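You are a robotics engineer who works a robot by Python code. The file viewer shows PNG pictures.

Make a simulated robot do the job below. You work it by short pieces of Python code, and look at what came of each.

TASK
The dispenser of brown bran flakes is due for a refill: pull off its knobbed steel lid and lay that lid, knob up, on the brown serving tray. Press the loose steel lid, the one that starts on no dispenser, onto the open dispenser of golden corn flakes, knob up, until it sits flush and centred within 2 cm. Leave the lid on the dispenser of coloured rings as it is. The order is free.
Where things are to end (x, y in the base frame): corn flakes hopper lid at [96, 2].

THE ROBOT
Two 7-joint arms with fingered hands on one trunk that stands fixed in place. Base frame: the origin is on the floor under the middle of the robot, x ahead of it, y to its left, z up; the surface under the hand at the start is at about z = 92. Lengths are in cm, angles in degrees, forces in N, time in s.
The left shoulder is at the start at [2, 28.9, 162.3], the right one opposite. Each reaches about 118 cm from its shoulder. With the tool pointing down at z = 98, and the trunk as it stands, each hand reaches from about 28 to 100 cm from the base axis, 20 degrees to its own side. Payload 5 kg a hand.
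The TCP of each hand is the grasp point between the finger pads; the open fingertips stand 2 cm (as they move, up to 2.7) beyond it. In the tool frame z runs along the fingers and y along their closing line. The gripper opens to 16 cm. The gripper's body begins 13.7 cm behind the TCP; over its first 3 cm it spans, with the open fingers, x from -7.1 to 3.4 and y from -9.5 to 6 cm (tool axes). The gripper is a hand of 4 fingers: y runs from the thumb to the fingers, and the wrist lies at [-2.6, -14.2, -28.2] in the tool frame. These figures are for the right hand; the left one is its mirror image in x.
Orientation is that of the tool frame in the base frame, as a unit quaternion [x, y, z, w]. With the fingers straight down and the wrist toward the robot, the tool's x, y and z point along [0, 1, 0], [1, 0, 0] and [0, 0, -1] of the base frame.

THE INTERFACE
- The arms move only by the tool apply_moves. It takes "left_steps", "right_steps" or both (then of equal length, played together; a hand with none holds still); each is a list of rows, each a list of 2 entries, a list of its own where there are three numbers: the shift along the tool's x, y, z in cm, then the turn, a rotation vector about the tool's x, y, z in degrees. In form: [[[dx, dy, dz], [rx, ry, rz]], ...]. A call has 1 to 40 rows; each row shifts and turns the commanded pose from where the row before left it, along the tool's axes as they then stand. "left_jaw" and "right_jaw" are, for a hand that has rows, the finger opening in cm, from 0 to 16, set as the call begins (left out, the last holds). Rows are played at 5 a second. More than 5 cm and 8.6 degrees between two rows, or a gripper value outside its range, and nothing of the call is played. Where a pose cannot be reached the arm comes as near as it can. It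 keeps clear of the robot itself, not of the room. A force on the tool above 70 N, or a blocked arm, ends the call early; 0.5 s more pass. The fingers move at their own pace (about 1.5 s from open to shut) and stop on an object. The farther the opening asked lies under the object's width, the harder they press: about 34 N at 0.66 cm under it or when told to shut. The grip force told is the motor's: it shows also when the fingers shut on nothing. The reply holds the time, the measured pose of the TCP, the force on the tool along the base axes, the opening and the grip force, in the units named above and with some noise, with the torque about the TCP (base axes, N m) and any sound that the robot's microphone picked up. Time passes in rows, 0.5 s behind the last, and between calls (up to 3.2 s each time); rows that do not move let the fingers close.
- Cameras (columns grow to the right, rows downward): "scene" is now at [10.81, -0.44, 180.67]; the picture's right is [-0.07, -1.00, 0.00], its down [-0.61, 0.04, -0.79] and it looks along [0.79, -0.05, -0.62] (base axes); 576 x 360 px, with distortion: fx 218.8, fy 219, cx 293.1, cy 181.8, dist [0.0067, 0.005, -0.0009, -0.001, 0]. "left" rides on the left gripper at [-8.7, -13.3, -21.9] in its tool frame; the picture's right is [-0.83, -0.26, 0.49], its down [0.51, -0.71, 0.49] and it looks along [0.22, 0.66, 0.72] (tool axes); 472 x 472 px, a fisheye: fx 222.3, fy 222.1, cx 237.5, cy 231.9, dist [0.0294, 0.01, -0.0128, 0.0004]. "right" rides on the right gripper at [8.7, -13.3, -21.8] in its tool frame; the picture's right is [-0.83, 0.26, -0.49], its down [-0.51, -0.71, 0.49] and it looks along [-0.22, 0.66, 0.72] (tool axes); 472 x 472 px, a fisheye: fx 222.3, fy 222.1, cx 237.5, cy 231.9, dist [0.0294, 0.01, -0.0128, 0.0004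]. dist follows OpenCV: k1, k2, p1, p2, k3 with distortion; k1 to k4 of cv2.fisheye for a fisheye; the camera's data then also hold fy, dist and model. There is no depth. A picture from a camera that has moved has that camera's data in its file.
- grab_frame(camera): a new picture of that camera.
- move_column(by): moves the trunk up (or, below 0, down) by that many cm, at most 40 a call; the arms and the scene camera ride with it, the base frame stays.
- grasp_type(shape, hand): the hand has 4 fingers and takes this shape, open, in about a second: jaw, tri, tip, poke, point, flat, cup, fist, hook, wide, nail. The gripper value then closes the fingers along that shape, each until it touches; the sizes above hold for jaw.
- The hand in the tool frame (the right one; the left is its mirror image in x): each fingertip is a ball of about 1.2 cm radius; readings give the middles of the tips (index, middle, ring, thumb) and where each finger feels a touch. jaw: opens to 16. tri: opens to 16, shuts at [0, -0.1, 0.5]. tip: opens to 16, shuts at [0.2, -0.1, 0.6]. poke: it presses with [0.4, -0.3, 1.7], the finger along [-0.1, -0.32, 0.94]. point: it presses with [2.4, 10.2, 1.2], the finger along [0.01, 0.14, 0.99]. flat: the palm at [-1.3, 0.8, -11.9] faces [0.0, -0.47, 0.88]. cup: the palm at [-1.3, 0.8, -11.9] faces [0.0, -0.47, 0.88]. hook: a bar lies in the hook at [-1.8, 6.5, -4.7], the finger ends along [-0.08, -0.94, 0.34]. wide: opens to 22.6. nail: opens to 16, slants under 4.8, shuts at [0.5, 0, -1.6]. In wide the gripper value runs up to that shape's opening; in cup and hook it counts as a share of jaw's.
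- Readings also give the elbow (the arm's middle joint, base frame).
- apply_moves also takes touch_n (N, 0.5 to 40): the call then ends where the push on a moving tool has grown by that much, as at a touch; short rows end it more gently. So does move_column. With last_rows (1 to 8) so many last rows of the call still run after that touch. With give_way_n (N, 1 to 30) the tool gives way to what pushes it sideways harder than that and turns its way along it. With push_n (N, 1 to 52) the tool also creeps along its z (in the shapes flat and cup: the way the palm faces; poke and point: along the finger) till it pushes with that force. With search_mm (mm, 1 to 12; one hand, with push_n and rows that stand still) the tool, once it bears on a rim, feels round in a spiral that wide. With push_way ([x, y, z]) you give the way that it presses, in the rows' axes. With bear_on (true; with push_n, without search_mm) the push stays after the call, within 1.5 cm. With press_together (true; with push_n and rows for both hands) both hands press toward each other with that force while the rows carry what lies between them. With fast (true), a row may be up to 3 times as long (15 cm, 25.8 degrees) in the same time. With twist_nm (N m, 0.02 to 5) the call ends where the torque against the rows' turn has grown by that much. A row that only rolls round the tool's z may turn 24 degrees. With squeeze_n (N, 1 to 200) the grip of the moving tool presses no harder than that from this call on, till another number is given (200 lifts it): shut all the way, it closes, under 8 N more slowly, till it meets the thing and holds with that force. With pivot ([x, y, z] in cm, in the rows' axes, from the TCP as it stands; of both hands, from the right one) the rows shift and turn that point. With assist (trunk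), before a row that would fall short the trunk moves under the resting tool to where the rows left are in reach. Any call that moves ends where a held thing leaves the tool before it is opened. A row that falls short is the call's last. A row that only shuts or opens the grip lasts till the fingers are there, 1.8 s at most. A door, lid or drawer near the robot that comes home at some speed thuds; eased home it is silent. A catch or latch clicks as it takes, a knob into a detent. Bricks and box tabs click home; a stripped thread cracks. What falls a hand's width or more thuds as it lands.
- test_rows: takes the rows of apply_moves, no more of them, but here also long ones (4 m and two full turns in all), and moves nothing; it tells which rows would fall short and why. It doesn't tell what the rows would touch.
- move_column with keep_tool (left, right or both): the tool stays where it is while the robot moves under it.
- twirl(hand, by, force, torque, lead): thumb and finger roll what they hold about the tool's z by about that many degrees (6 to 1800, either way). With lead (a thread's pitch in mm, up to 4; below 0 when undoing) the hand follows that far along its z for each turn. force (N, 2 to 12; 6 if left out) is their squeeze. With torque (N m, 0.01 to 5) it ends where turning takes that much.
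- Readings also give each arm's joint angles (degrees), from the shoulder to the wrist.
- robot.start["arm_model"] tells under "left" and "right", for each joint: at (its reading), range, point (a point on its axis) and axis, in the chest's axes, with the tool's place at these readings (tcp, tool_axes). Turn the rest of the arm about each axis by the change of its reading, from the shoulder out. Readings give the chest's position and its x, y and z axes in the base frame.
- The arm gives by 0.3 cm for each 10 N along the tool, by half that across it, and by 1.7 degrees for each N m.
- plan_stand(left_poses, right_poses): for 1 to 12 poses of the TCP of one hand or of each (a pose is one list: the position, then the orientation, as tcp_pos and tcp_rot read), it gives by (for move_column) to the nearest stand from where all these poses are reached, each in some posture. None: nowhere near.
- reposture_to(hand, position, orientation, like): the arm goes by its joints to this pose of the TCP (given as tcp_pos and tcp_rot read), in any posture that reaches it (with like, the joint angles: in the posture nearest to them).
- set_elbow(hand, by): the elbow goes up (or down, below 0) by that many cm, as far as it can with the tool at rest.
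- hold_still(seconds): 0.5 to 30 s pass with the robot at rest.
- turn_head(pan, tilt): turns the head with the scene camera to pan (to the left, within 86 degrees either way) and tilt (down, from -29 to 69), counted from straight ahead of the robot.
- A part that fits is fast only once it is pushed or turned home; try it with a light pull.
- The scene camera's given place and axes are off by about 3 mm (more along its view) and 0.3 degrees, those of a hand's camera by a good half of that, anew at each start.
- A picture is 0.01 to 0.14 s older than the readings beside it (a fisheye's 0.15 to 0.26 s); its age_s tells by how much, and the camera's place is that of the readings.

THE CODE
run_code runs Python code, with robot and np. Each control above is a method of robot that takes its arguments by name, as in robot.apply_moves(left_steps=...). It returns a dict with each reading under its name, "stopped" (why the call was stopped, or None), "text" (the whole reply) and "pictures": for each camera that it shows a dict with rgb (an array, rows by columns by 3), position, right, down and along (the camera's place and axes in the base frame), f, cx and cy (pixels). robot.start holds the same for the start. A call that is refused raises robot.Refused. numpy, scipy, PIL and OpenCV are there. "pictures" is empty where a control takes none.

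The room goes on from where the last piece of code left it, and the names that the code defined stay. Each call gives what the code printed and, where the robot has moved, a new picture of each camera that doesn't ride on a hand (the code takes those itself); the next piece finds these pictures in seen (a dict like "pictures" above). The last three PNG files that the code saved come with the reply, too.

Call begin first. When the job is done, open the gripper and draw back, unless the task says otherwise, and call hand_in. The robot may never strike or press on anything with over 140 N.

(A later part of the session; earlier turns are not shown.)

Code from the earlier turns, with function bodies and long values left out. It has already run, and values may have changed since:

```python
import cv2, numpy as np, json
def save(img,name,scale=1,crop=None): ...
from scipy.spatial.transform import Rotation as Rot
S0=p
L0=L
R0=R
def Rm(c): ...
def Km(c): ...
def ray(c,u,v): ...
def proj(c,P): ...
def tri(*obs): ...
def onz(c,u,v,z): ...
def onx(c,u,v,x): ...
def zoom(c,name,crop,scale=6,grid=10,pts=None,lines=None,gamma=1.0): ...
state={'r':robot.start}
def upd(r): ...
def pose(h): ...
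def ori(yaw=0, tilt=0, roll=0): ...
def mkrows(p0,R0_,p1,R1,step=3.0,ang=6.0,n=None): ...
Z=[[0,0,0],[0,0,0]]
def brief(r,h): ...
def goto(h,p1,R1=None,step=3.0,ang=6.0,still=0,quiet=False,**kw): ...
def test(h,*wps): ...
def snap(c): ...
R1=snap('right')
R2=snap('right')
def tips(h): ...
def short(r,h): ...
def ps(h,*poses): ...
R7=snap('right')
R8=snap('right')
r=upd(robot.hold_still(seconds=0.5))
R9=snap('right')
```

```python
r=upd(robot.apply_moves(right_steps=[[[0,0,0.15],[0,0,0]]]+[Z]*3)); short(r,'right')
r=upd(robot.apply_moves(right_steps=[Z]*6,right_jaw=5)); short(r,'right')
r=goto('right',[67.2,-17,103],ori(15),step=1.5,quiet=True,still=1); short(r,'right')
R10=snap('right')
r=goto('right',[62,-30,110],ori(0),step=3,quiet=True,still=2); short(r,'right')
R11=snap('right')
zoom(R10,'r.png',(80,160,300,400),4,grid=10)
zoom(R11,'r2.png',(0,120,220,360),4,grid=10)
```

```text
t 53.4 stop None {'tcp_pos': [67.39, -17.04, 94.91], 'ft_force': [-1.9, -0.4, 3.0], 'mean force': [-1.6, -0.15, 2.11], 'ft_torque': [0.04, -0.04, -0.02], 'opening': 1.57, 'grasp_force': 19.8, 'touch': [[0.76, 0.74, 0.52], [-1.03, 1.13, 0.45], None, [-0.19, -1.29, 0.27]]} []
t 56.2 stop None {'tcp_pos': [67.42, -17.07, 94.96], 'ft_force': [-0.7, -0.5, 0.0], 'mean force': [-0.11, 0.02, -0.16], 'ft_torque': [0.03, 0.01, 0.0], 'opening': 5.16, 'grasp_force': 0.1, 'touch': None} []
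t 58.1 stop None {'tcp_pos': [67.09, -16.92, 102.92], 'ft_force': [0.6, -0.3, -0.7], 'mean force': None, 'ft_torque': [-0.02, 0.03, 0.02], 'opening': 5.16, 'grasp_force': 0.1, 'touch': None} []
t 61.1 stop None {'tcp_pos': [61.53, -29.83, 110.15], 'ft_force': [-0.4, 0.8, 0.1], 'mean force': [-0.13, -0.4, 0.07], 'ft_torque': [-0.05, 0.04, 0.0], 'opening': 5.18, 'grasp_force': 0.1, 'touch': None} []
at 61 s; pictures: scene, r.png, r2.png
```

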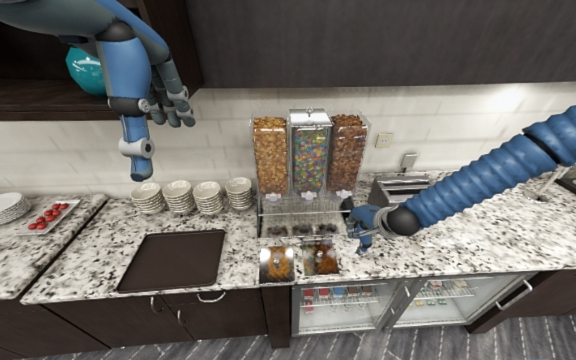

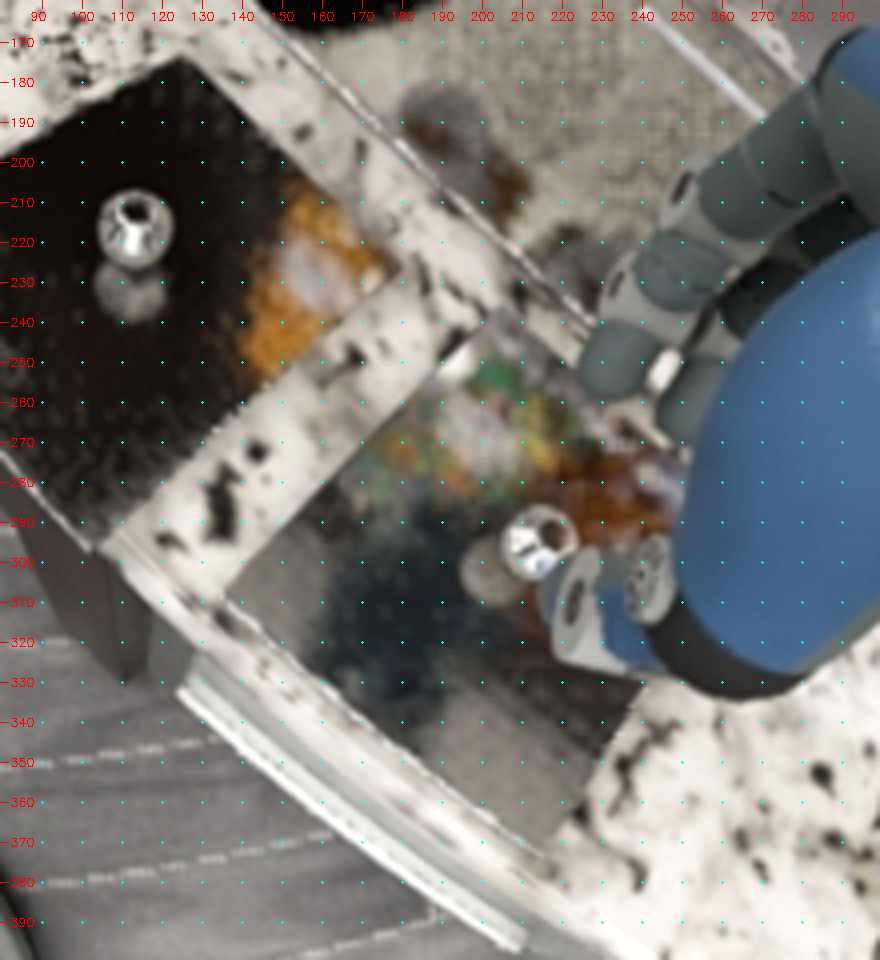

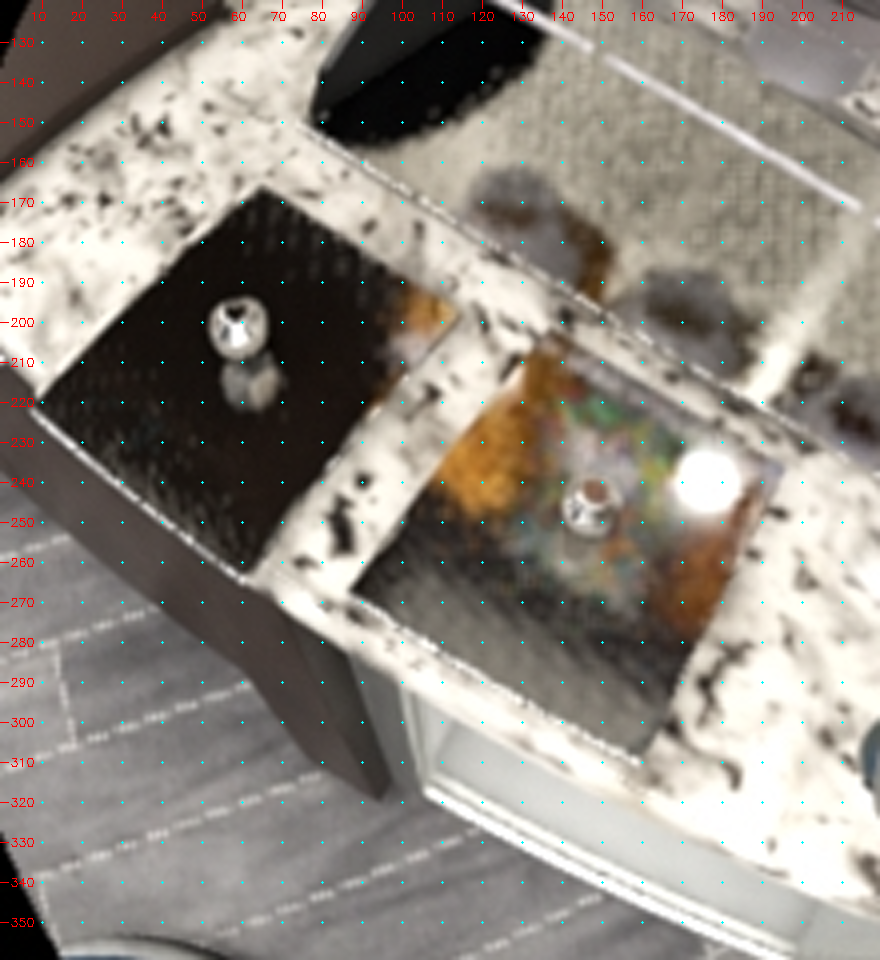

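```python
print('bran knob',tri((R10,214.3,295),(R11,147,246.5)))
print('loose knob',tri((R8,113,205.7),(R9,113.3,184),(R10,113.2,216.7),(R11,59,201.5),(R7,65.5,289)))
print('loose corners',[onz(R11,u,v,92.3).tolist() for u,v in [(65,165.5),(114.5,198),(60.5,265),(8,221)]])
print('bran corners',[onz(R11,u,v,92.3).tolist() for u,v in [(135,203),(194,237),(159,310.5),(86.5,267.5)]])
test('right',([55,-52,140],ori(0)))
r=goto('right',[55,-52,140],ori(0),step=4)
r=upd(robot.grasp_type(shape='tri',hand='left'))
r=upd(robot.move_column(by=-22)); print(r['text'])
test('left',([60,0,120],ori(-15)),([67.3,-17,103],ori(-25)),([67.3,-17,95],ori(-25)),([67.3,-17,104],ori(-25)),([66,20,104],ori(-25)),([72,48,104],ori(-25)),([72,48,94],ori(-25)))
```

```text
bran knob (array([ 67.33, -17.16,  95.2 ]), array([0.5, 0.4]))
loose knob (array([65.5 ,  2.34, 94.47]), array([1.5, 0.9, 0.7, 0.8, 0.7]))
loose corners [[74.61, 10.06, 92.3], [74.49, -5.07, 92.3], [56.48, -5.23, 92.3], [56.7, 9.85, 92.3]]
bran corners [[76.18, -9.38, 92.3], [76.44, -24.25, 92.3], [58.69, -24.49, 92.3], [58.8, -9.5, 92.3]]
5 every row is in reach
right fingertips at the last pose, as now bent (base frame): [[59.1, -50.8, 139.1], [59.1, -53.9, 139.1], [54.3, -56.9, 148.4], [51.5, -52.3, 139.3]]
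t 64.5 stopped None
{'tcp_pos': [55.37, -52.37, 139.56], 'tcp_rot': [0.707, 0.707, 0.002, -0.003], 'ft_force': [0.8, -0.4, -0.1], 'ft_torque': [-0.03, -0.01, 0.0], 'opening': 5.18, 'grasp_force': 0.2, 'elbow': [12.67, -52.35, 198.97], 'joint angles': [168.3, 29.7, -23.9, 124.0, 37.5, -1.2, -74.8]}
time_s: 68.8
left_tcp_pos: [47.4, 18.52, 140.75]
left_tcp_rot: [0.708, 0.707, -0.001, 0.0]
left_ft_force: [0.2, -1.3, -0.6]
left_ft_torque: [0.03, -0.02, 0.01]
left_opening: 15.76
left_grasp_force: 0.0
left_shape: tri
left_fingertips: [[-1.51, 9.12, 0.53], [1.57, 9.16, 0.65], [4.46, -1.16, -8.57], [0.02, -9.29, 0.27]]
left_joint angles: [147.9, 49.5, 73.9, 130.3, 100.2, 81.4, -101.8]
left_elbow: [19.65, 60.62, 166.68]
right_tcp_pos: [55.2, -52.45, 117.63]
right_tcp_rot: [0.707, 0.707, 0.002, -0.003]
right_ft_force: [-0.7, 1.0, 0.5]
right_ft_torque: [0.0, 0.01, -0.02]
right_opening: 5.18
right_grasp_force: 0.1
right_shape: tri
right_fingertips: [[1.49, 3.72, 0.61], [-1.63, 3.75, 0.54], [-4.59, -1.17, -8.71], [0.02, -4.02, 0.5]]
right_joint angles: [168.2, 29.4, -24.1, 123.7, 43.1, -1.6, -80.2]
right_elbow: [12.97, -52.21, 177.43]
trunk travel left (down, up): [-40.4, 28.6]
chest position: [0.71, -0.29, 140.19]
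chest axes: [[1.0, 0.0, -0.005], [0.0, 1.0, 0.0012], [0.005, -0.0012, 1.0]]
head pan, tilt: [-3.8, 37.6]
22 every row is in reach
left fingertips at the last pose, as now bent (base frame): [[79.4, 43.1, 93.6], [80.8, 45.9, 93.5], [72.6, 52.9, 102.7], [63.3, 52.2, 93.8]]
at 69 s; pictures: scene
```

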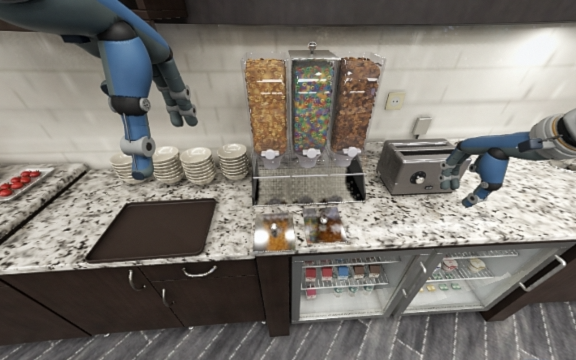

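```python
r=goto('left',[60,0,120],ori(-15),step=3,left_jaw=5.5)
La=snap('left')
r=goto('left',[65,-15,104],ori(-20),step=3,still=2)
Lb=snap('left')
KB=np.array([67.35,-17.1,94.7]); KL=np.array([65.5,2.35,94.6])
c=proj(Lb,KB)[0]; print(c)
zoom(Lb,'l.png',(c[0]-70,c[1]-70,c[0]+70,c[1]+70),7,pts=[KB,KL])
zoom(La,'l2.png',(0,0,472,472),2,grid=40,pts=[KB,KL])
print(state['r']['left_fingertips'])
```

```text
t 72.3 stopped None
{'tcp_pos': [59.88, 0.19, 120.2], 'tcp_rot': [0.793, 0.61, 0.001, 0.001], 'ft_force': [0.5, 0.8, 0.4], 'ft_torque': [-0.03, -0.03, 0.01], 'opening': 5.35, 'grasp_force': 0.0, 'elbow': [37.83, 44.97, 162.14], 'joint angles': [123.1, 25.4, 66.0, 118.9, 72.9, 60.5, -94.3]}
t 75.6 stopped None
{'tcp_pos': [64.92, -14.87, 103.93], 'tcp_rot': [0.82, 0.573, 0.001, -0.001], 'ft_force': [0.3, -0.5, -0.4], 'ft_torque': [0.02, -0.05, -0.01], 'opening': 5.35, 'grasp_force': 0.1, 'elbow': [45.64, 29.46, 151.1], 'joint angles': [106.3, 4.6, 61.8, 97.9, 60.8, 53.6, -90.4]}
[267.69812659 278.61634374]
[[-1.6, 3.93, 0.6], [1.59, 4.02, 0.59], [4.5, -1.04, -8.72], [-0.03, -4.24, 0.51]]
at 76 s; pictures: scene, l.png, l2.png
```

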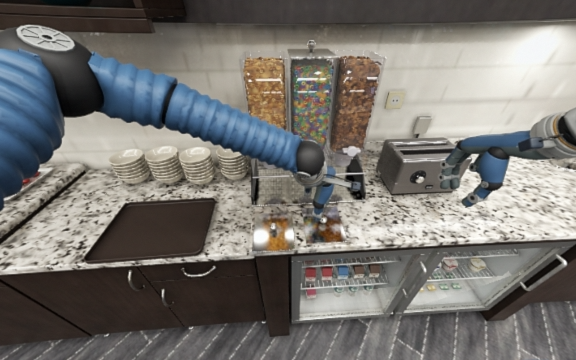

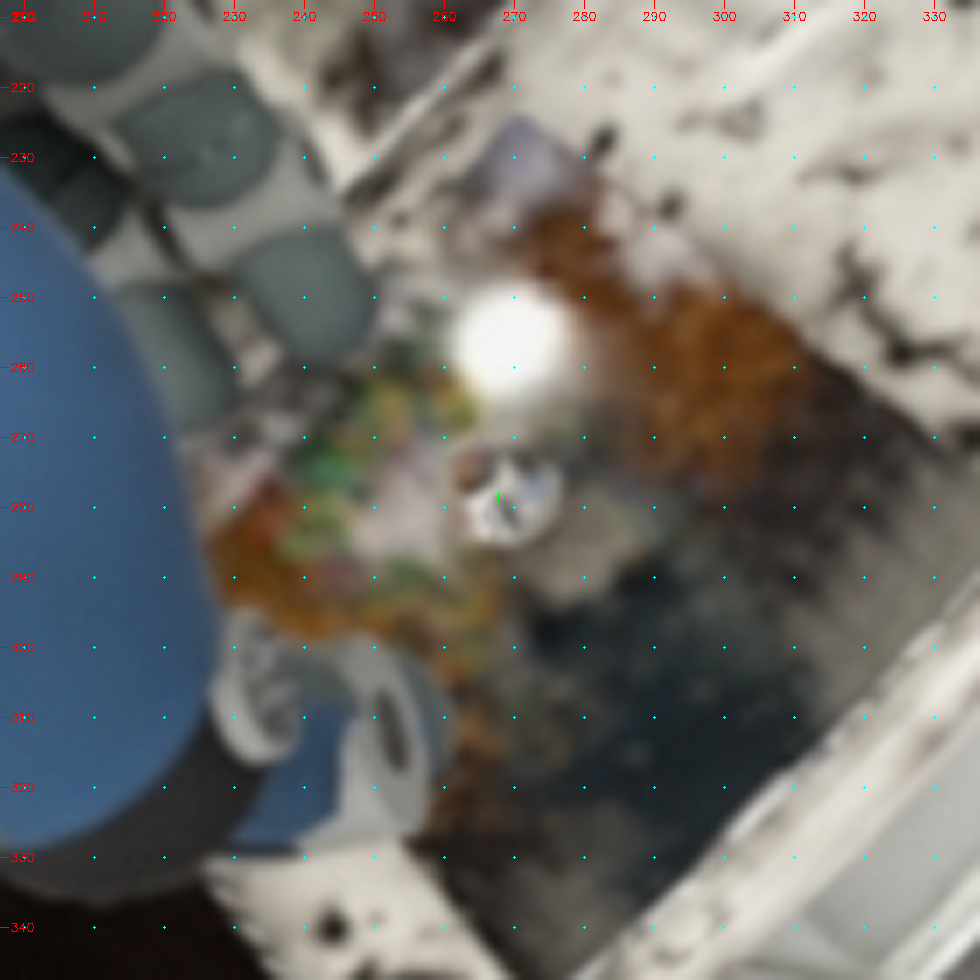

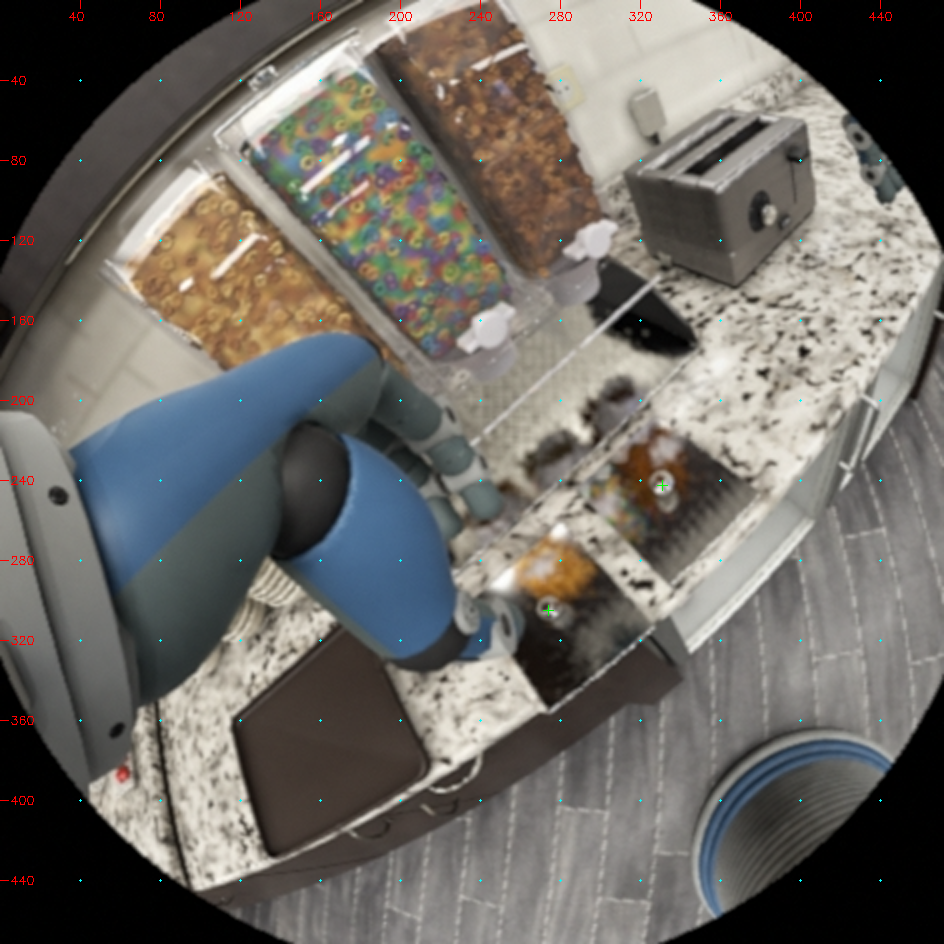

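```python
print(onz(Lb,268.2,277.5,94.7))
r=goto('left',[67.35,-17.15,99],ori(-20),step=2,still=2,quiet=True); short(r,'left')
r=goto('left',[67.35,-17.15,95.1],ori(-20),step=0.8,still=3,touch_n=3,quiet=True); short(r,'left')
Lc=snap('left'); Rc=snap('right')
c=proj(Lc,KB)[0]; print(c); print(tips('left').round(2))
zoom(Lc,'l.png',(c[0]-50,c[1]-50,c[0]+50,c[1]+50),9,pts=np.vstack([KB,tips('left')[[0,1,3]]]))
```

```text
[ 67.43 -17.28  94.7 ]
t 77.6 stop None {'tcp_pos': [67.25, -17.15, 98.84], 'ft_force': [-0.2, -0.8, 0.6], 'mean force': [0.52, -0.26, -0.13], 'ft_torque': [0.02, -0.05, -0.01], 'opening': 5.35, 'grasp_force': 0.0, 'touch': None} []
t 79.9 stop None {'tcp_pos': [67.2, -17.18, 95.12], 'ft_force': [1.1, -0.3, 0.3], 'mean force': [0.14, -0.24, -0.14], 'ft_torque': [-0.02, -0.03, -0.02], 'opening': 5.35, 'grasp_force': 0.1, 'touch': None} []
[237.30785216 280.14318688]
[[ 70.34 -20.03  94.52]
 [ 71.52 -17.07  94.52]
 [ 67.79 -12.58 103.83]
 [ 63.2  -15.76  94.62]]
at 80 s; pictures: scene, l.png
```

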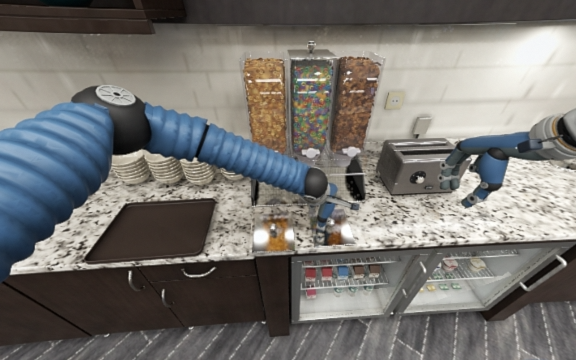

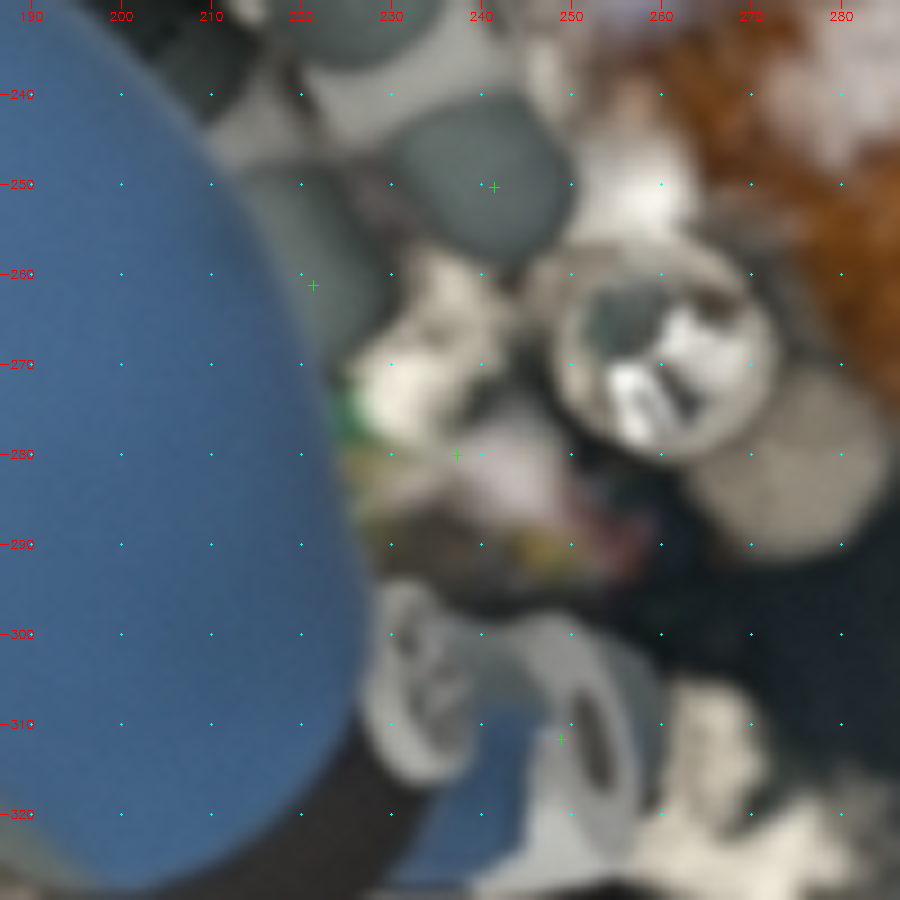

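```python
Ld=snap('left'); Sd=snap('scene'); Rd=snap('right')
print(onz(Lc,260.5,268.5,94.7), Lc['position'],Ld['position'],Lc['age_s'])
rect=lambda cx,cy,z,yaw=0,a=8.95,b=7.55:[(np.array([cx,cy,z])+Rot.from_euler('z',yaw,degrees=True).apply([sx*a,sy*b,0])).tolist() for sx,sy in [(1,1),(1,-1),(-1,-1),(-1,1),(1,1)]]
zoom(Ld,'l.png',(140,150,400,420),4,grid=20,pts=[KB,KL],lines=[rect(67.5,-16.9,92.3),rect(65.55,2.4,92.3)])
zoom(Sd,'s.png',(240,170,380,270),7,pts=[KB,KL],lines=[rect(67.5,-16.9,92.3),rect(65.55,2.4,92.3)])
c=proj(Rd,KB)[0]
zoom(Rd,'r.png',(c[0]-70,c[1]-70,c[0]+70,c[1]+70),7,pts=[KB,KL],lines=[rect(67.5,-16.9,92.3),rect(65.55,2.4,92.3)])
```

```text
[ 66.14 -20.11  94.7 ] [ 51.84 -20.67 116.98] [ 51.84 -20.67 116.98] 0.188
at 80 s; pictures: l.png, s.png, r.png
```

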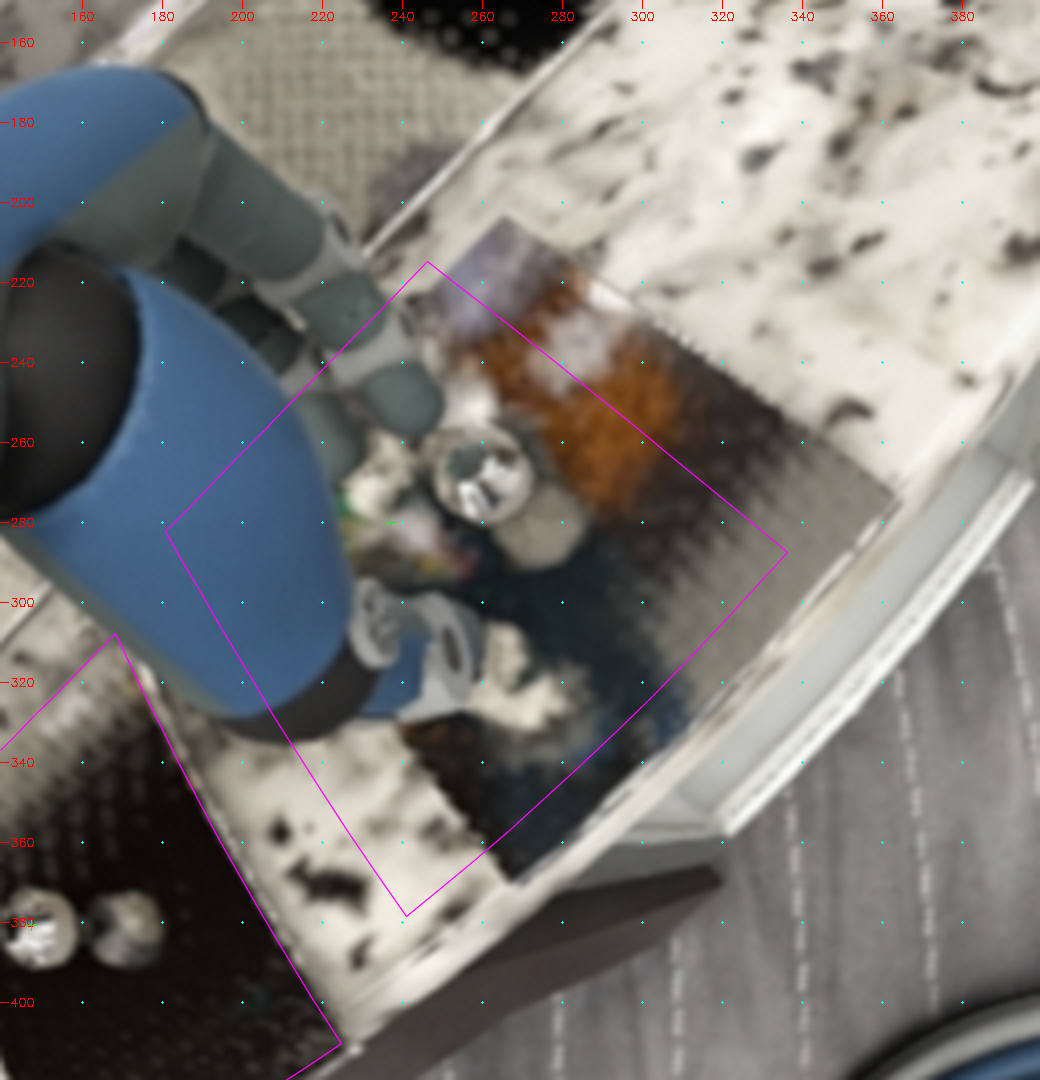

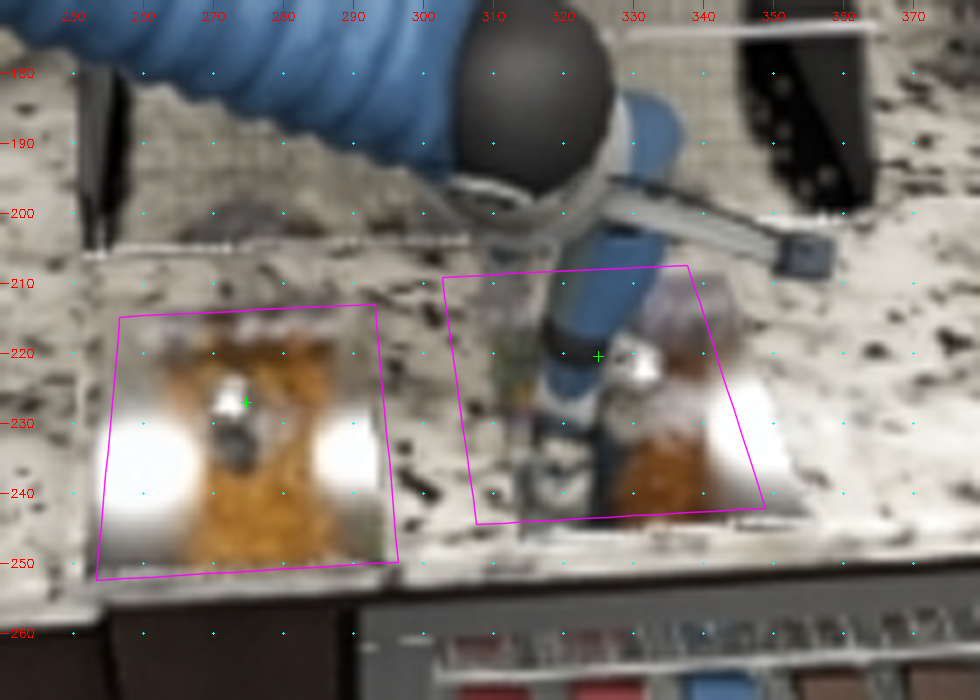

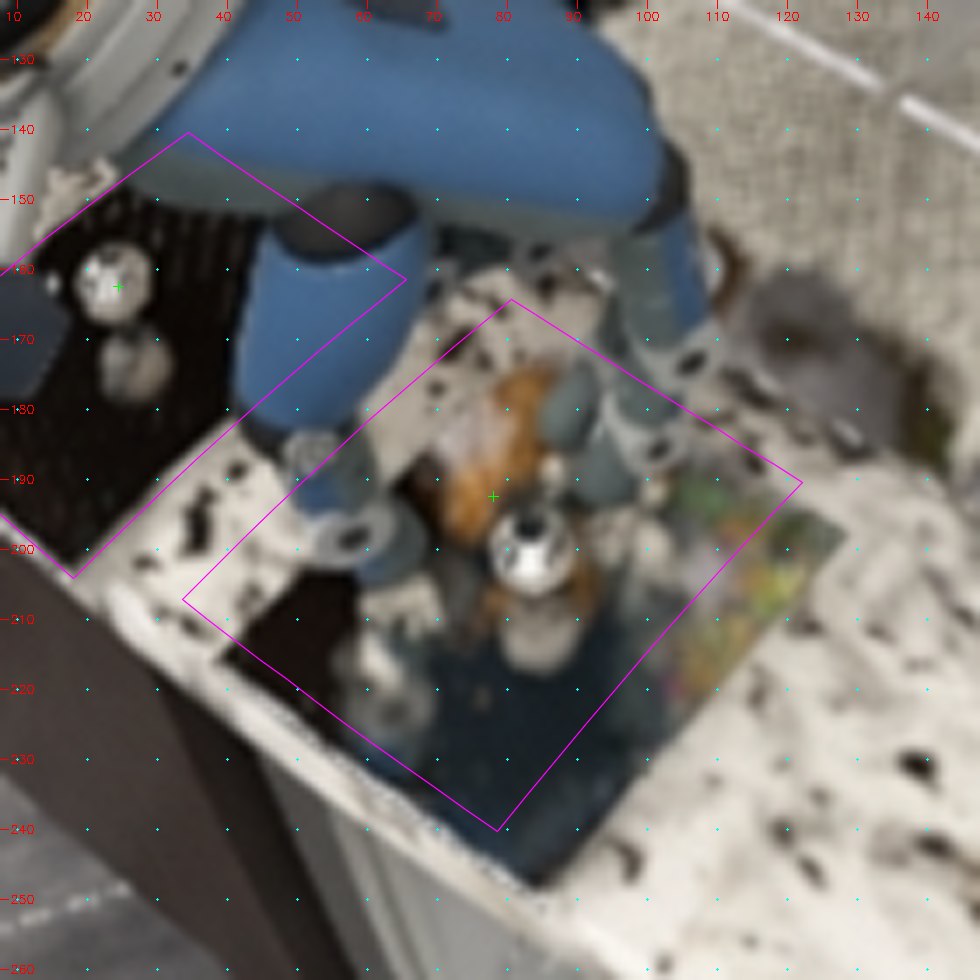

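```python
print(tri((Ld,260.5,268.5),(Rd,83.3,200.2)))
KB=np.array([66.15,-20.1,94.7])
r=goto('left',[66.15,-20.1,95.1],ori(-20),step=0.6,still=3,touch_n=2.5,quiet=True); short(r,'left')
Le=snap('left'); Re=snap('right')
c=proj(Le,KB)[0]; print(c); print(tips('left').round(2))
zoom(Le,'l.png',(c[0]-50,c[1]-50,c[0]+50,c[1]+50),9,pts=np.vstack([KB,tips('left')[[0,1,3]]]))
c=proj(Re,KB)[0]
zoom(Re,'r.png',(c[0]-50,c[1]-50,c[0]+50,c[1]+50),9,pts=np.vstack([KB,tips('left')[[0,1,3]]]))
```

```text
(array([ 65.88, -20.1 ,  95.36]), array([1.2, 0.6]))
t 81.9 stop None {'tcp_pos': [66.34, -20.16, 95.1], 'ft_force': [-0.4, -0.3, 0.6], 'mean force': [0.71, -0.18, -0.14], 'ft_torque': [-0.03, -0.01, 0.0], 'opening': 5.35, 'grasp_force': 0.2, 'touch': None} []
[238.01916974 281.00943439]
[[ 69.49 -23.01  94.52]
 [ 70.66 -20.04  94.53]
 [ 66.86 -15.56 103.81]
 [ 62.35 -18.74  94.57]]
at 82 s; pictures: scene, l.png, r.png
```

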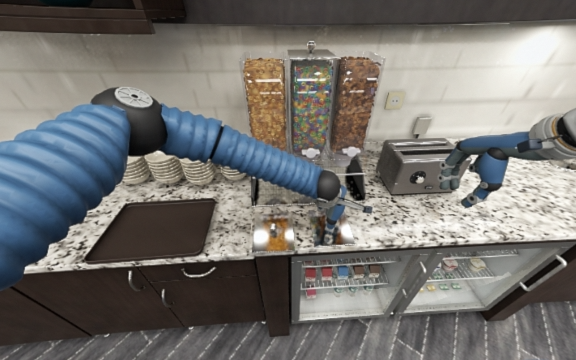

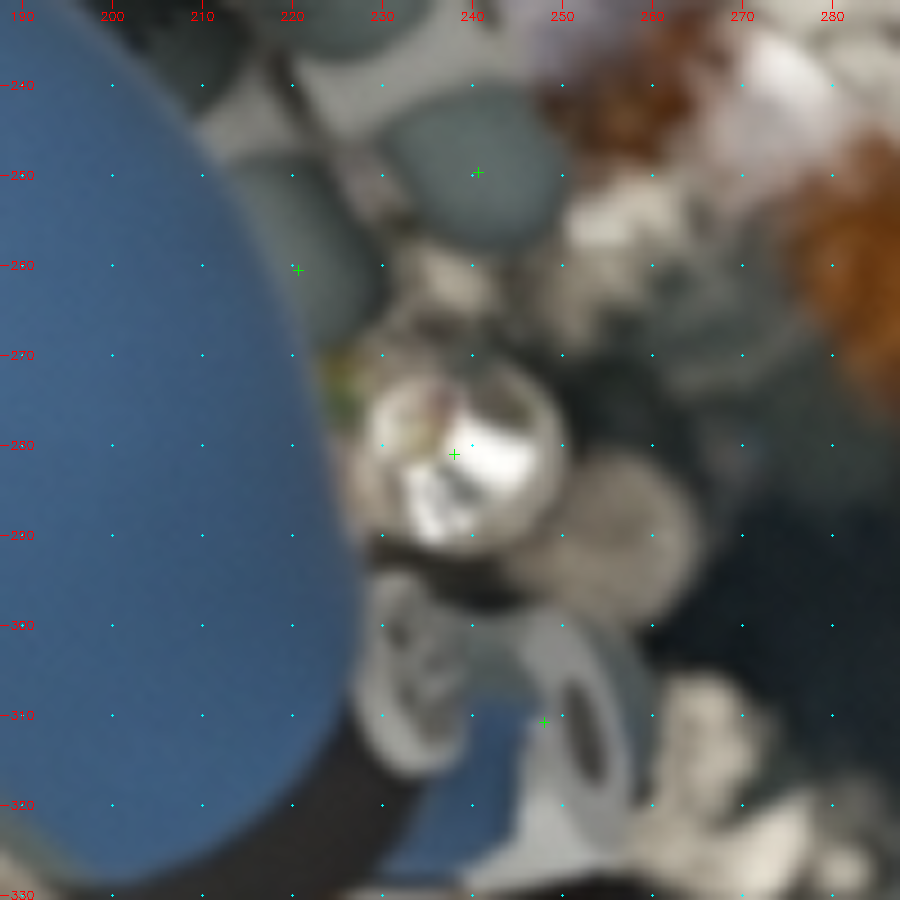

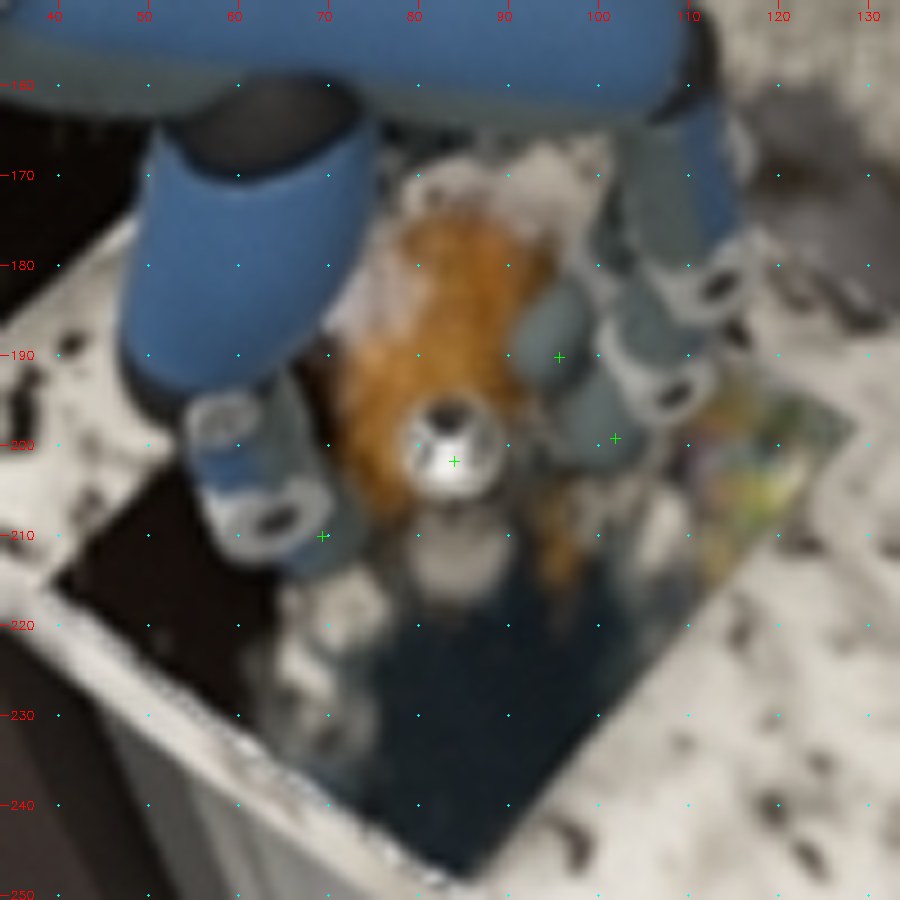

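```python
r=goto('left',[66.15,-20.15,95.0],ori(-20),step=0.6,still=1,quiet=True); short(r,'left')
r=upd(robot.apply_moves(left_steps=[Z]*13,left_jaw=0,squeeze_n=20)); short(r,'left'); print(r['left_fingertips'])
tc=r.get('left_touch')
if tc and sum(t is not None for t in tc)>=3:
    r=upd(robot.apply_moves(left_steps=[[[0,0,-0.4],[0,0,0]]]*5+[Z]*3)); short(r,'left')
Lf=snap('left'); Rf=snap('right')
zoom(Lf,'l.png',(140,150,400,420),4,grid=20)
zoom(Rf,'r.png',(10,120,150,260),7)
```

```text
t 82.8 stop None {'tcp_pos': [66.16, -20.16, 94.94], 'ft_force': [0.7, 0.3, 0.6], 'mean force': None, 'ft_torque': [-0.02, -0.03, 0.02], 'opening': 5.35, 'grasp_force': 0.2, 'touch': None} []
t 86.9 stop None {'tcp_pos': [66.16, -20.17, 94.91], 'ft_force': [0.6, 0.5, -0.2], 'mean force': [-0.01, -0.03, 0.08], 'ft_torque': [-0.03, -0.03, 0.02], 'opening': 1.43, 'grasp_force': 19.8, 'touch': [[-0.89, 0.95, 0.53], [1.0, 1.3, 0.44], None, [0.03, -1.16, 0.33]]} []
[[-1.57, 1.62, 0.57], [1.6, 1.98, 0.56], [4.52, -0.69, -10.24], [0.05, -2.19, 0.42]]
t 88.6 stop None {'tcp_pos': [66.28, -20.08, 97.06], 'ft_force': [-0.2, 0.8, -1.9], 'mean force': [-0.2, 0.02, -1.06], 'ft_torque': [-0.01, 0.03, -0.02], 'opening': 1.43, 'grasp_force': 20.0, 'touch': [[-0.92, 0.97, 0.46], [0.99, 1.29, 0.48], None, [0.2, -1.14, 0.34]]} []
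at 89 s; pictures: scene, l.png, r.png
```

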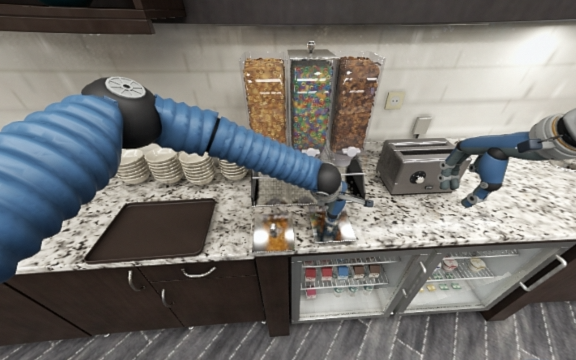

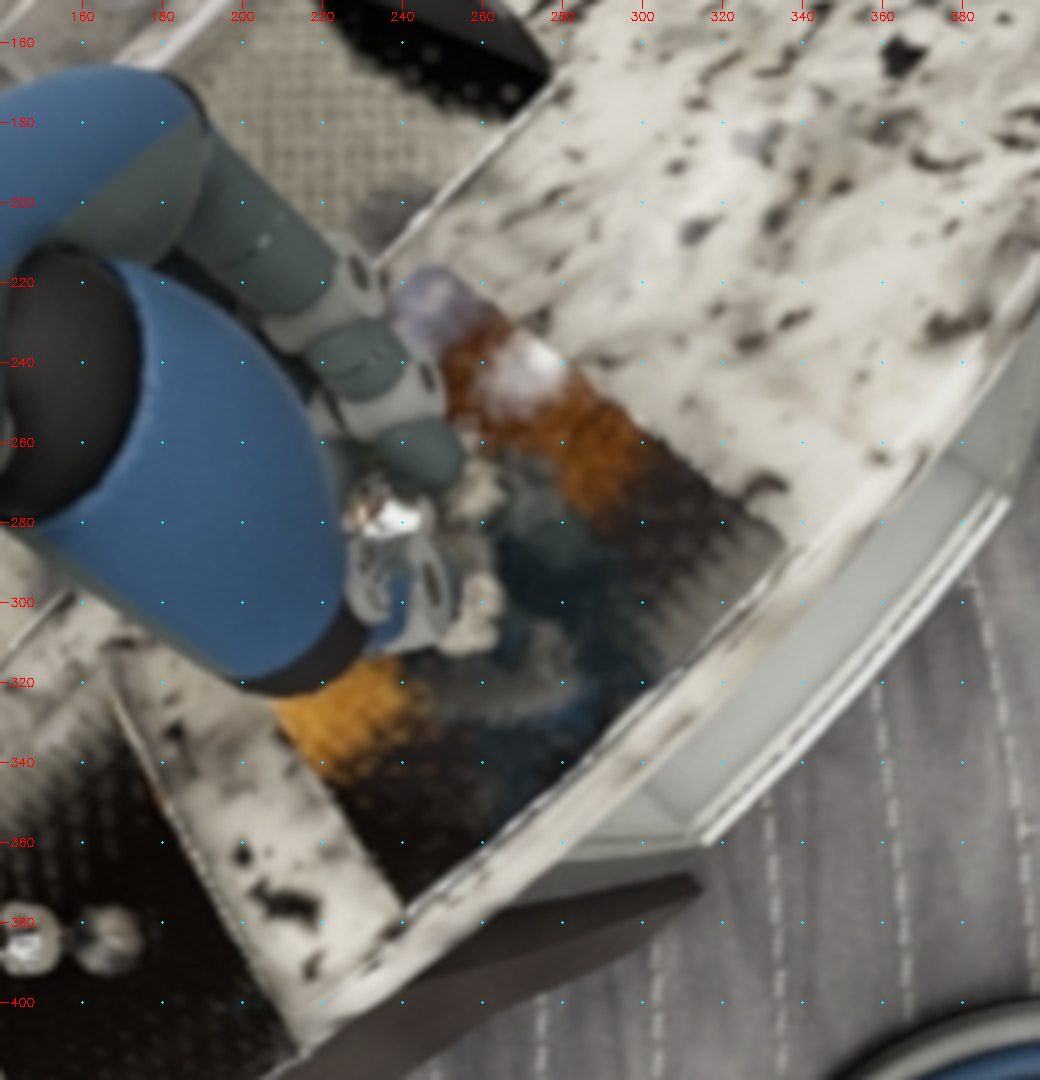

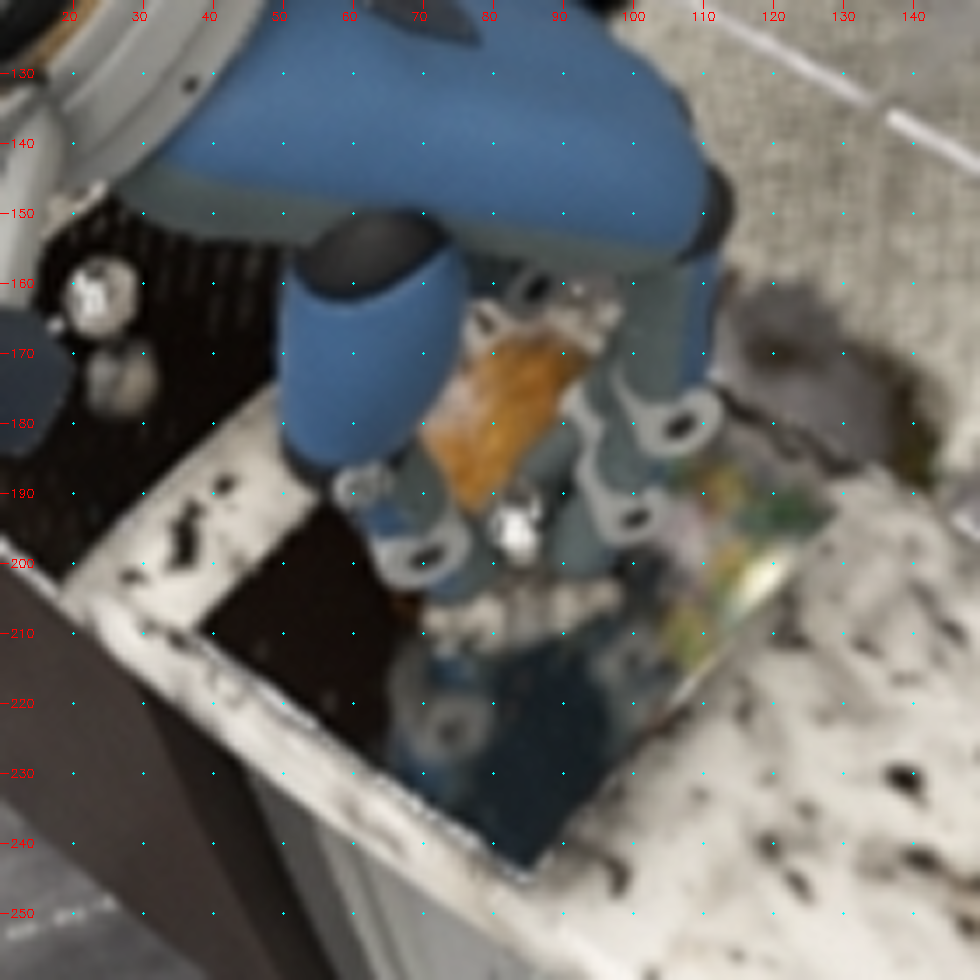

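```python
test('left',([65,-19,106],ori(-20)),([65,22,106],ori(-20)),([71.5,48,104],ori(-20)),([71.5,48,94],ori(-20)))
r=goto('left',[65,-19,106],ori(-20),step=1.5,quiet=True); short(r,'left')
r=goto('left',[65,22,106],ori(-20),step=2.2,quiet=True); short(r,'left')
Lg=snap('left')
r=goto('left',[71.5,48,102],ori(-20),step=2.2,still=3); short(r,'left')
Lh=snap('left')
zoom(Lh,'l.png',(0,0,472,472),2,grid=40)
zoom(snap('scene'),'s.png',(60,130,310,280),4,grid=20)
```

```text
14 every row is in reach
left fingertips at the last pose, as now bent (base frame): [[72.3, 45.9, 93.5], [73.7, 48.7, 93.6], [72.1, 52.4, 104.5], [69.2, 48.7, 93.8]]
t 90.6 stop None {'tcp_pos': [65.06, -19.17, 106.07], 'ft_force': [-0.6, -0.8, -2.2], 'mean force': None, 'ft_torque': [-0.04, 0.0, 0.01], 'opening': 1.43, 'grasp_force': 20.4, 'touch': [[-0.91, 0.98, 0.49], [1.03, 1.29, 0.48], None, [0.11, -1.12, 0.26]]} []
t 95.0 stop None {'tcp_pos': [64.63, 22.1, 106.24], 'ft_force': [0.7, 0.4, -2.4], 'mean force': None, 'ft_torque': [-0.06, -0.01, 0.01], 'opening': 1.54, 'grasp_force': 20.5, 'touch': [[-0.81, 1.05, 0.51], [0.96, 1.26, 0.45], None, [0.17, -1.12, 0.17]]} []
t 99.2 stopped None
{'tcp_pos': [71.63, 48.02, 101.9], 'tcp_rot': [0.817, 0.577, 0.005, -0.003], 'ft_force': [-0.7, 0.8, -1.0], 'ft_torque': [0.01, -0.01, 0.04], 'opening': 1.54, 'grasp_force': 20.0, 'elbow': [23.17, 67.37, 149.05], 'joint angles': [120.0, 61.8, 36.1, 96.4, 92.8, 25.5, -167.8]}
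t 99.2 stop None {'tcp_pos': [71.63, 48.02, 101.9], 'ft_force': [-0.7, 0.8, -1.0], 'mean force': [0.25, 0.36, -1.6], 'ft_torque': [0.01, -0.01, 0.04], 'opening': 1.54, 'grasp_force': 20.0, 'touch': [[-0.78, 1.01, 0.46], [0.97, 1.24, 0.52], None, [0.21, -1.2, 0.31]]} []
at 99 s; pictures: scene, l.png, s.png
```

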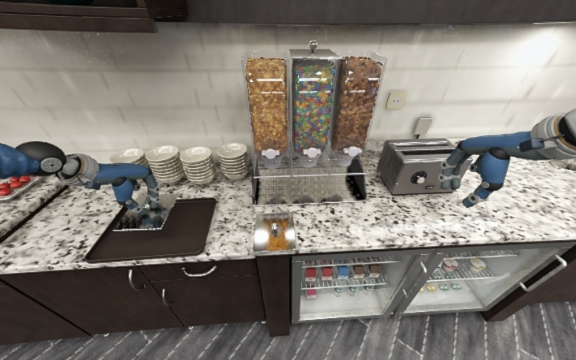

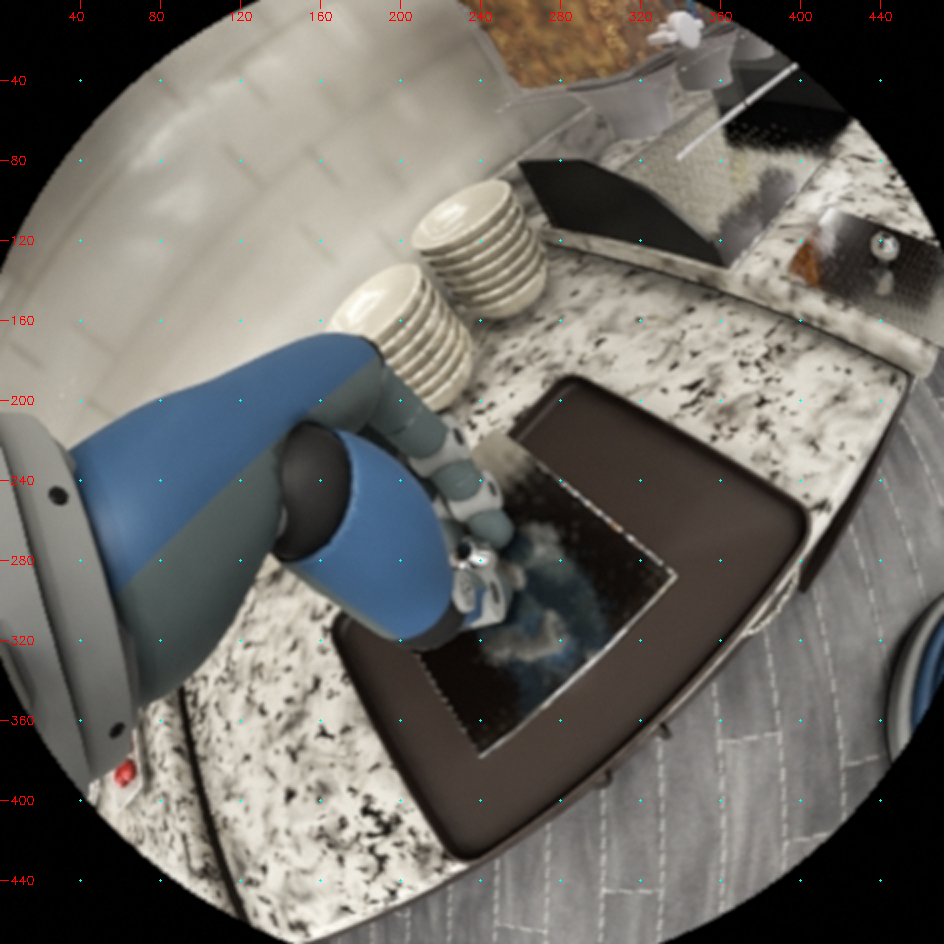

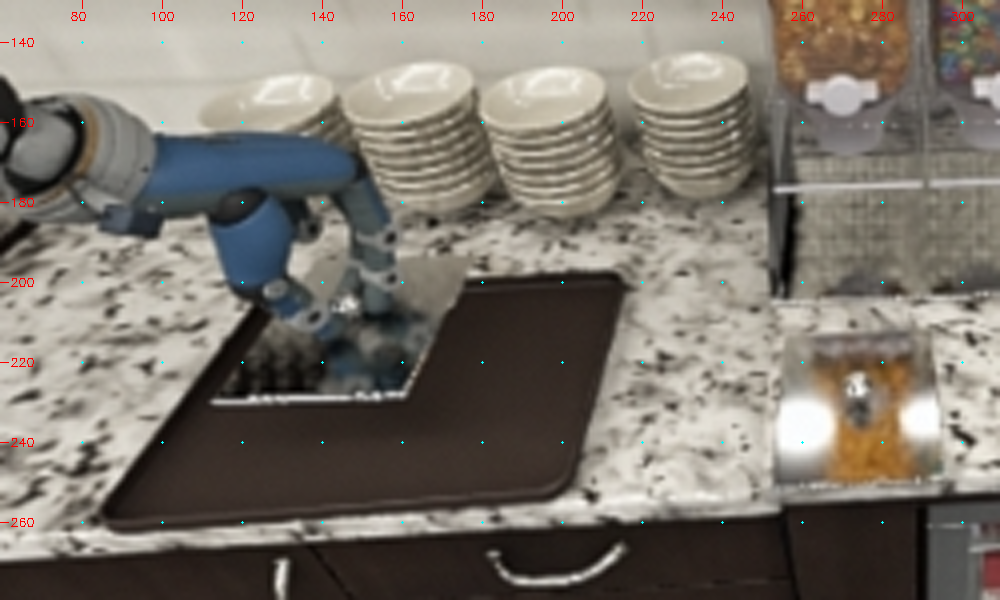

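```python
Sh=seen['scene']
for n,a,b in [('BR',(286,187),(215,198)),('FR',(404,260),(202,252)),('FL',(232,431),(85,260))]:
    print(n,tri((Lh,*a),(Sh,*b)))
print(onz(Lh,166,312,89))
test('left',([73,48.5,96],ori(-16)),([73,48.5,89],ori(-16)))
r=goto('left',[73,48.5,96],ori(-16),step=0.8,touch_n=4); short(r,'left')
if not r['stopped']:
    r=goto('left',[73,48.5,88.5],ori(-16),step=0.25,touch_n=3); short(r,'left')
r=upd(robot.hold_still(seconds=0.6)); short(r,'left')
Li=snap('left')
zoom(Li,'l.png',(0,0,472,472),2,grid=40)
```

```text
BR (array([86.71, 30.04, 91.22]), array([1. , 0.4]))
FR (array([60.02, 29.39, 89.21]), array([0.4, 0.2]))
FL (array([58.98, 67.6 , 90.05]), array([2.6, 1.8]))
[88.28 68.23 89.  ]
2 every row is in reach
left fingertips at the last pose, as now bent (base frame): [[74.1, 46.6, 88.6], [75.2, 49.5, 88.6], [73.6, 53.1, 99.5], [70.8, 49.3, 88.8]]
t 102.2 stopped None
{'tcp_pos': [72.78, 48.51, 96.24], 'tcp_rot': [0.8, 0.6, -0.002, 0.0], 'ft_force': [0.9, 0.3, -1.0], 'ft_torque': [-0.02, 0.02, 0.02], 'opening': 1.54, 'grasp_force': 19.6, 'elbow': [25.92, 66.11, 147.5], 'joint angles': [113.6, 58.4, 34.9, 92.3, 89.1, 19.2, -160.8]}
t 102.2 stop None {'tcp_pos': [72.78, 48.51, 96.24], 'ft_force': [0.9, 0.3, -1.0], 'mean force': None, 'ft_torque': [-0.02, 0.02, 0.02], 'opening': 1.54, 'grasp_force': 19.6, 'touch': [[-0.84, 0.97, 0.49], [0.99, 1.3, 0.54], None, [0.18, -1.11, 0.36]]} []
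t 107.6 stopped stopped in row 24 (left hand): the force on the tool changed by as much as was asked; the commanded pose now lies on the row's line, as far along as the tool got
{'tcp_pos': [73.12, 48.37, 90.88], 'tcp_rot': [0.8, 0.6, -0.003, 0.001], 'ft_force': [0.1, -0.9, -0.1], 'ft_torque': [-0.02, 0.02, 0.0], 'opening': 1.48, 'grasp_force': 20.0, 'elbow': [28.62, 65.08, 145.27], 'joint angles': [106.9, 55.7, 35.1, 88.5, 86.2, 13.8, -157.5]}
t 107.6 stop stopped in row 24 (left hand): the force on the tool changed by as much as was asked; the commanded pose now lies on the row's line, as far along as the tool got {'tcp_pos': [73.12, 48.37, 90.88], 'ft_force': [0.1, -0.9, -0.1], 'mean force': None, 'ft_torque': [-0.02, 0.02, 0.0], 'opening': 1.48, 'grasp_force': 20.0, 'touch': [[-0.74, 0.92, 0.49], [1.0, 1.18, 0.42], None, [0.18, -1.19, 0.32]]} []
t 108.2 stop None {'tcp_pos': [73.21, 48.65, 90.81], 'ft_force': [0.0, -0.4, 0.4], 'mean force': [0.27, -0.1, -0.38], 'ft_torque': [0.03, -0.05, 0.01], 'opening': 1.48, 'grasp_force': 20.3, 'touch': [[-0.84, 1.0, 0.43], [0.96, 1.23, 0.46], None, [0.13, -1.16, 0.32]]} []
at 108 s; pictures: scene, l.png
```

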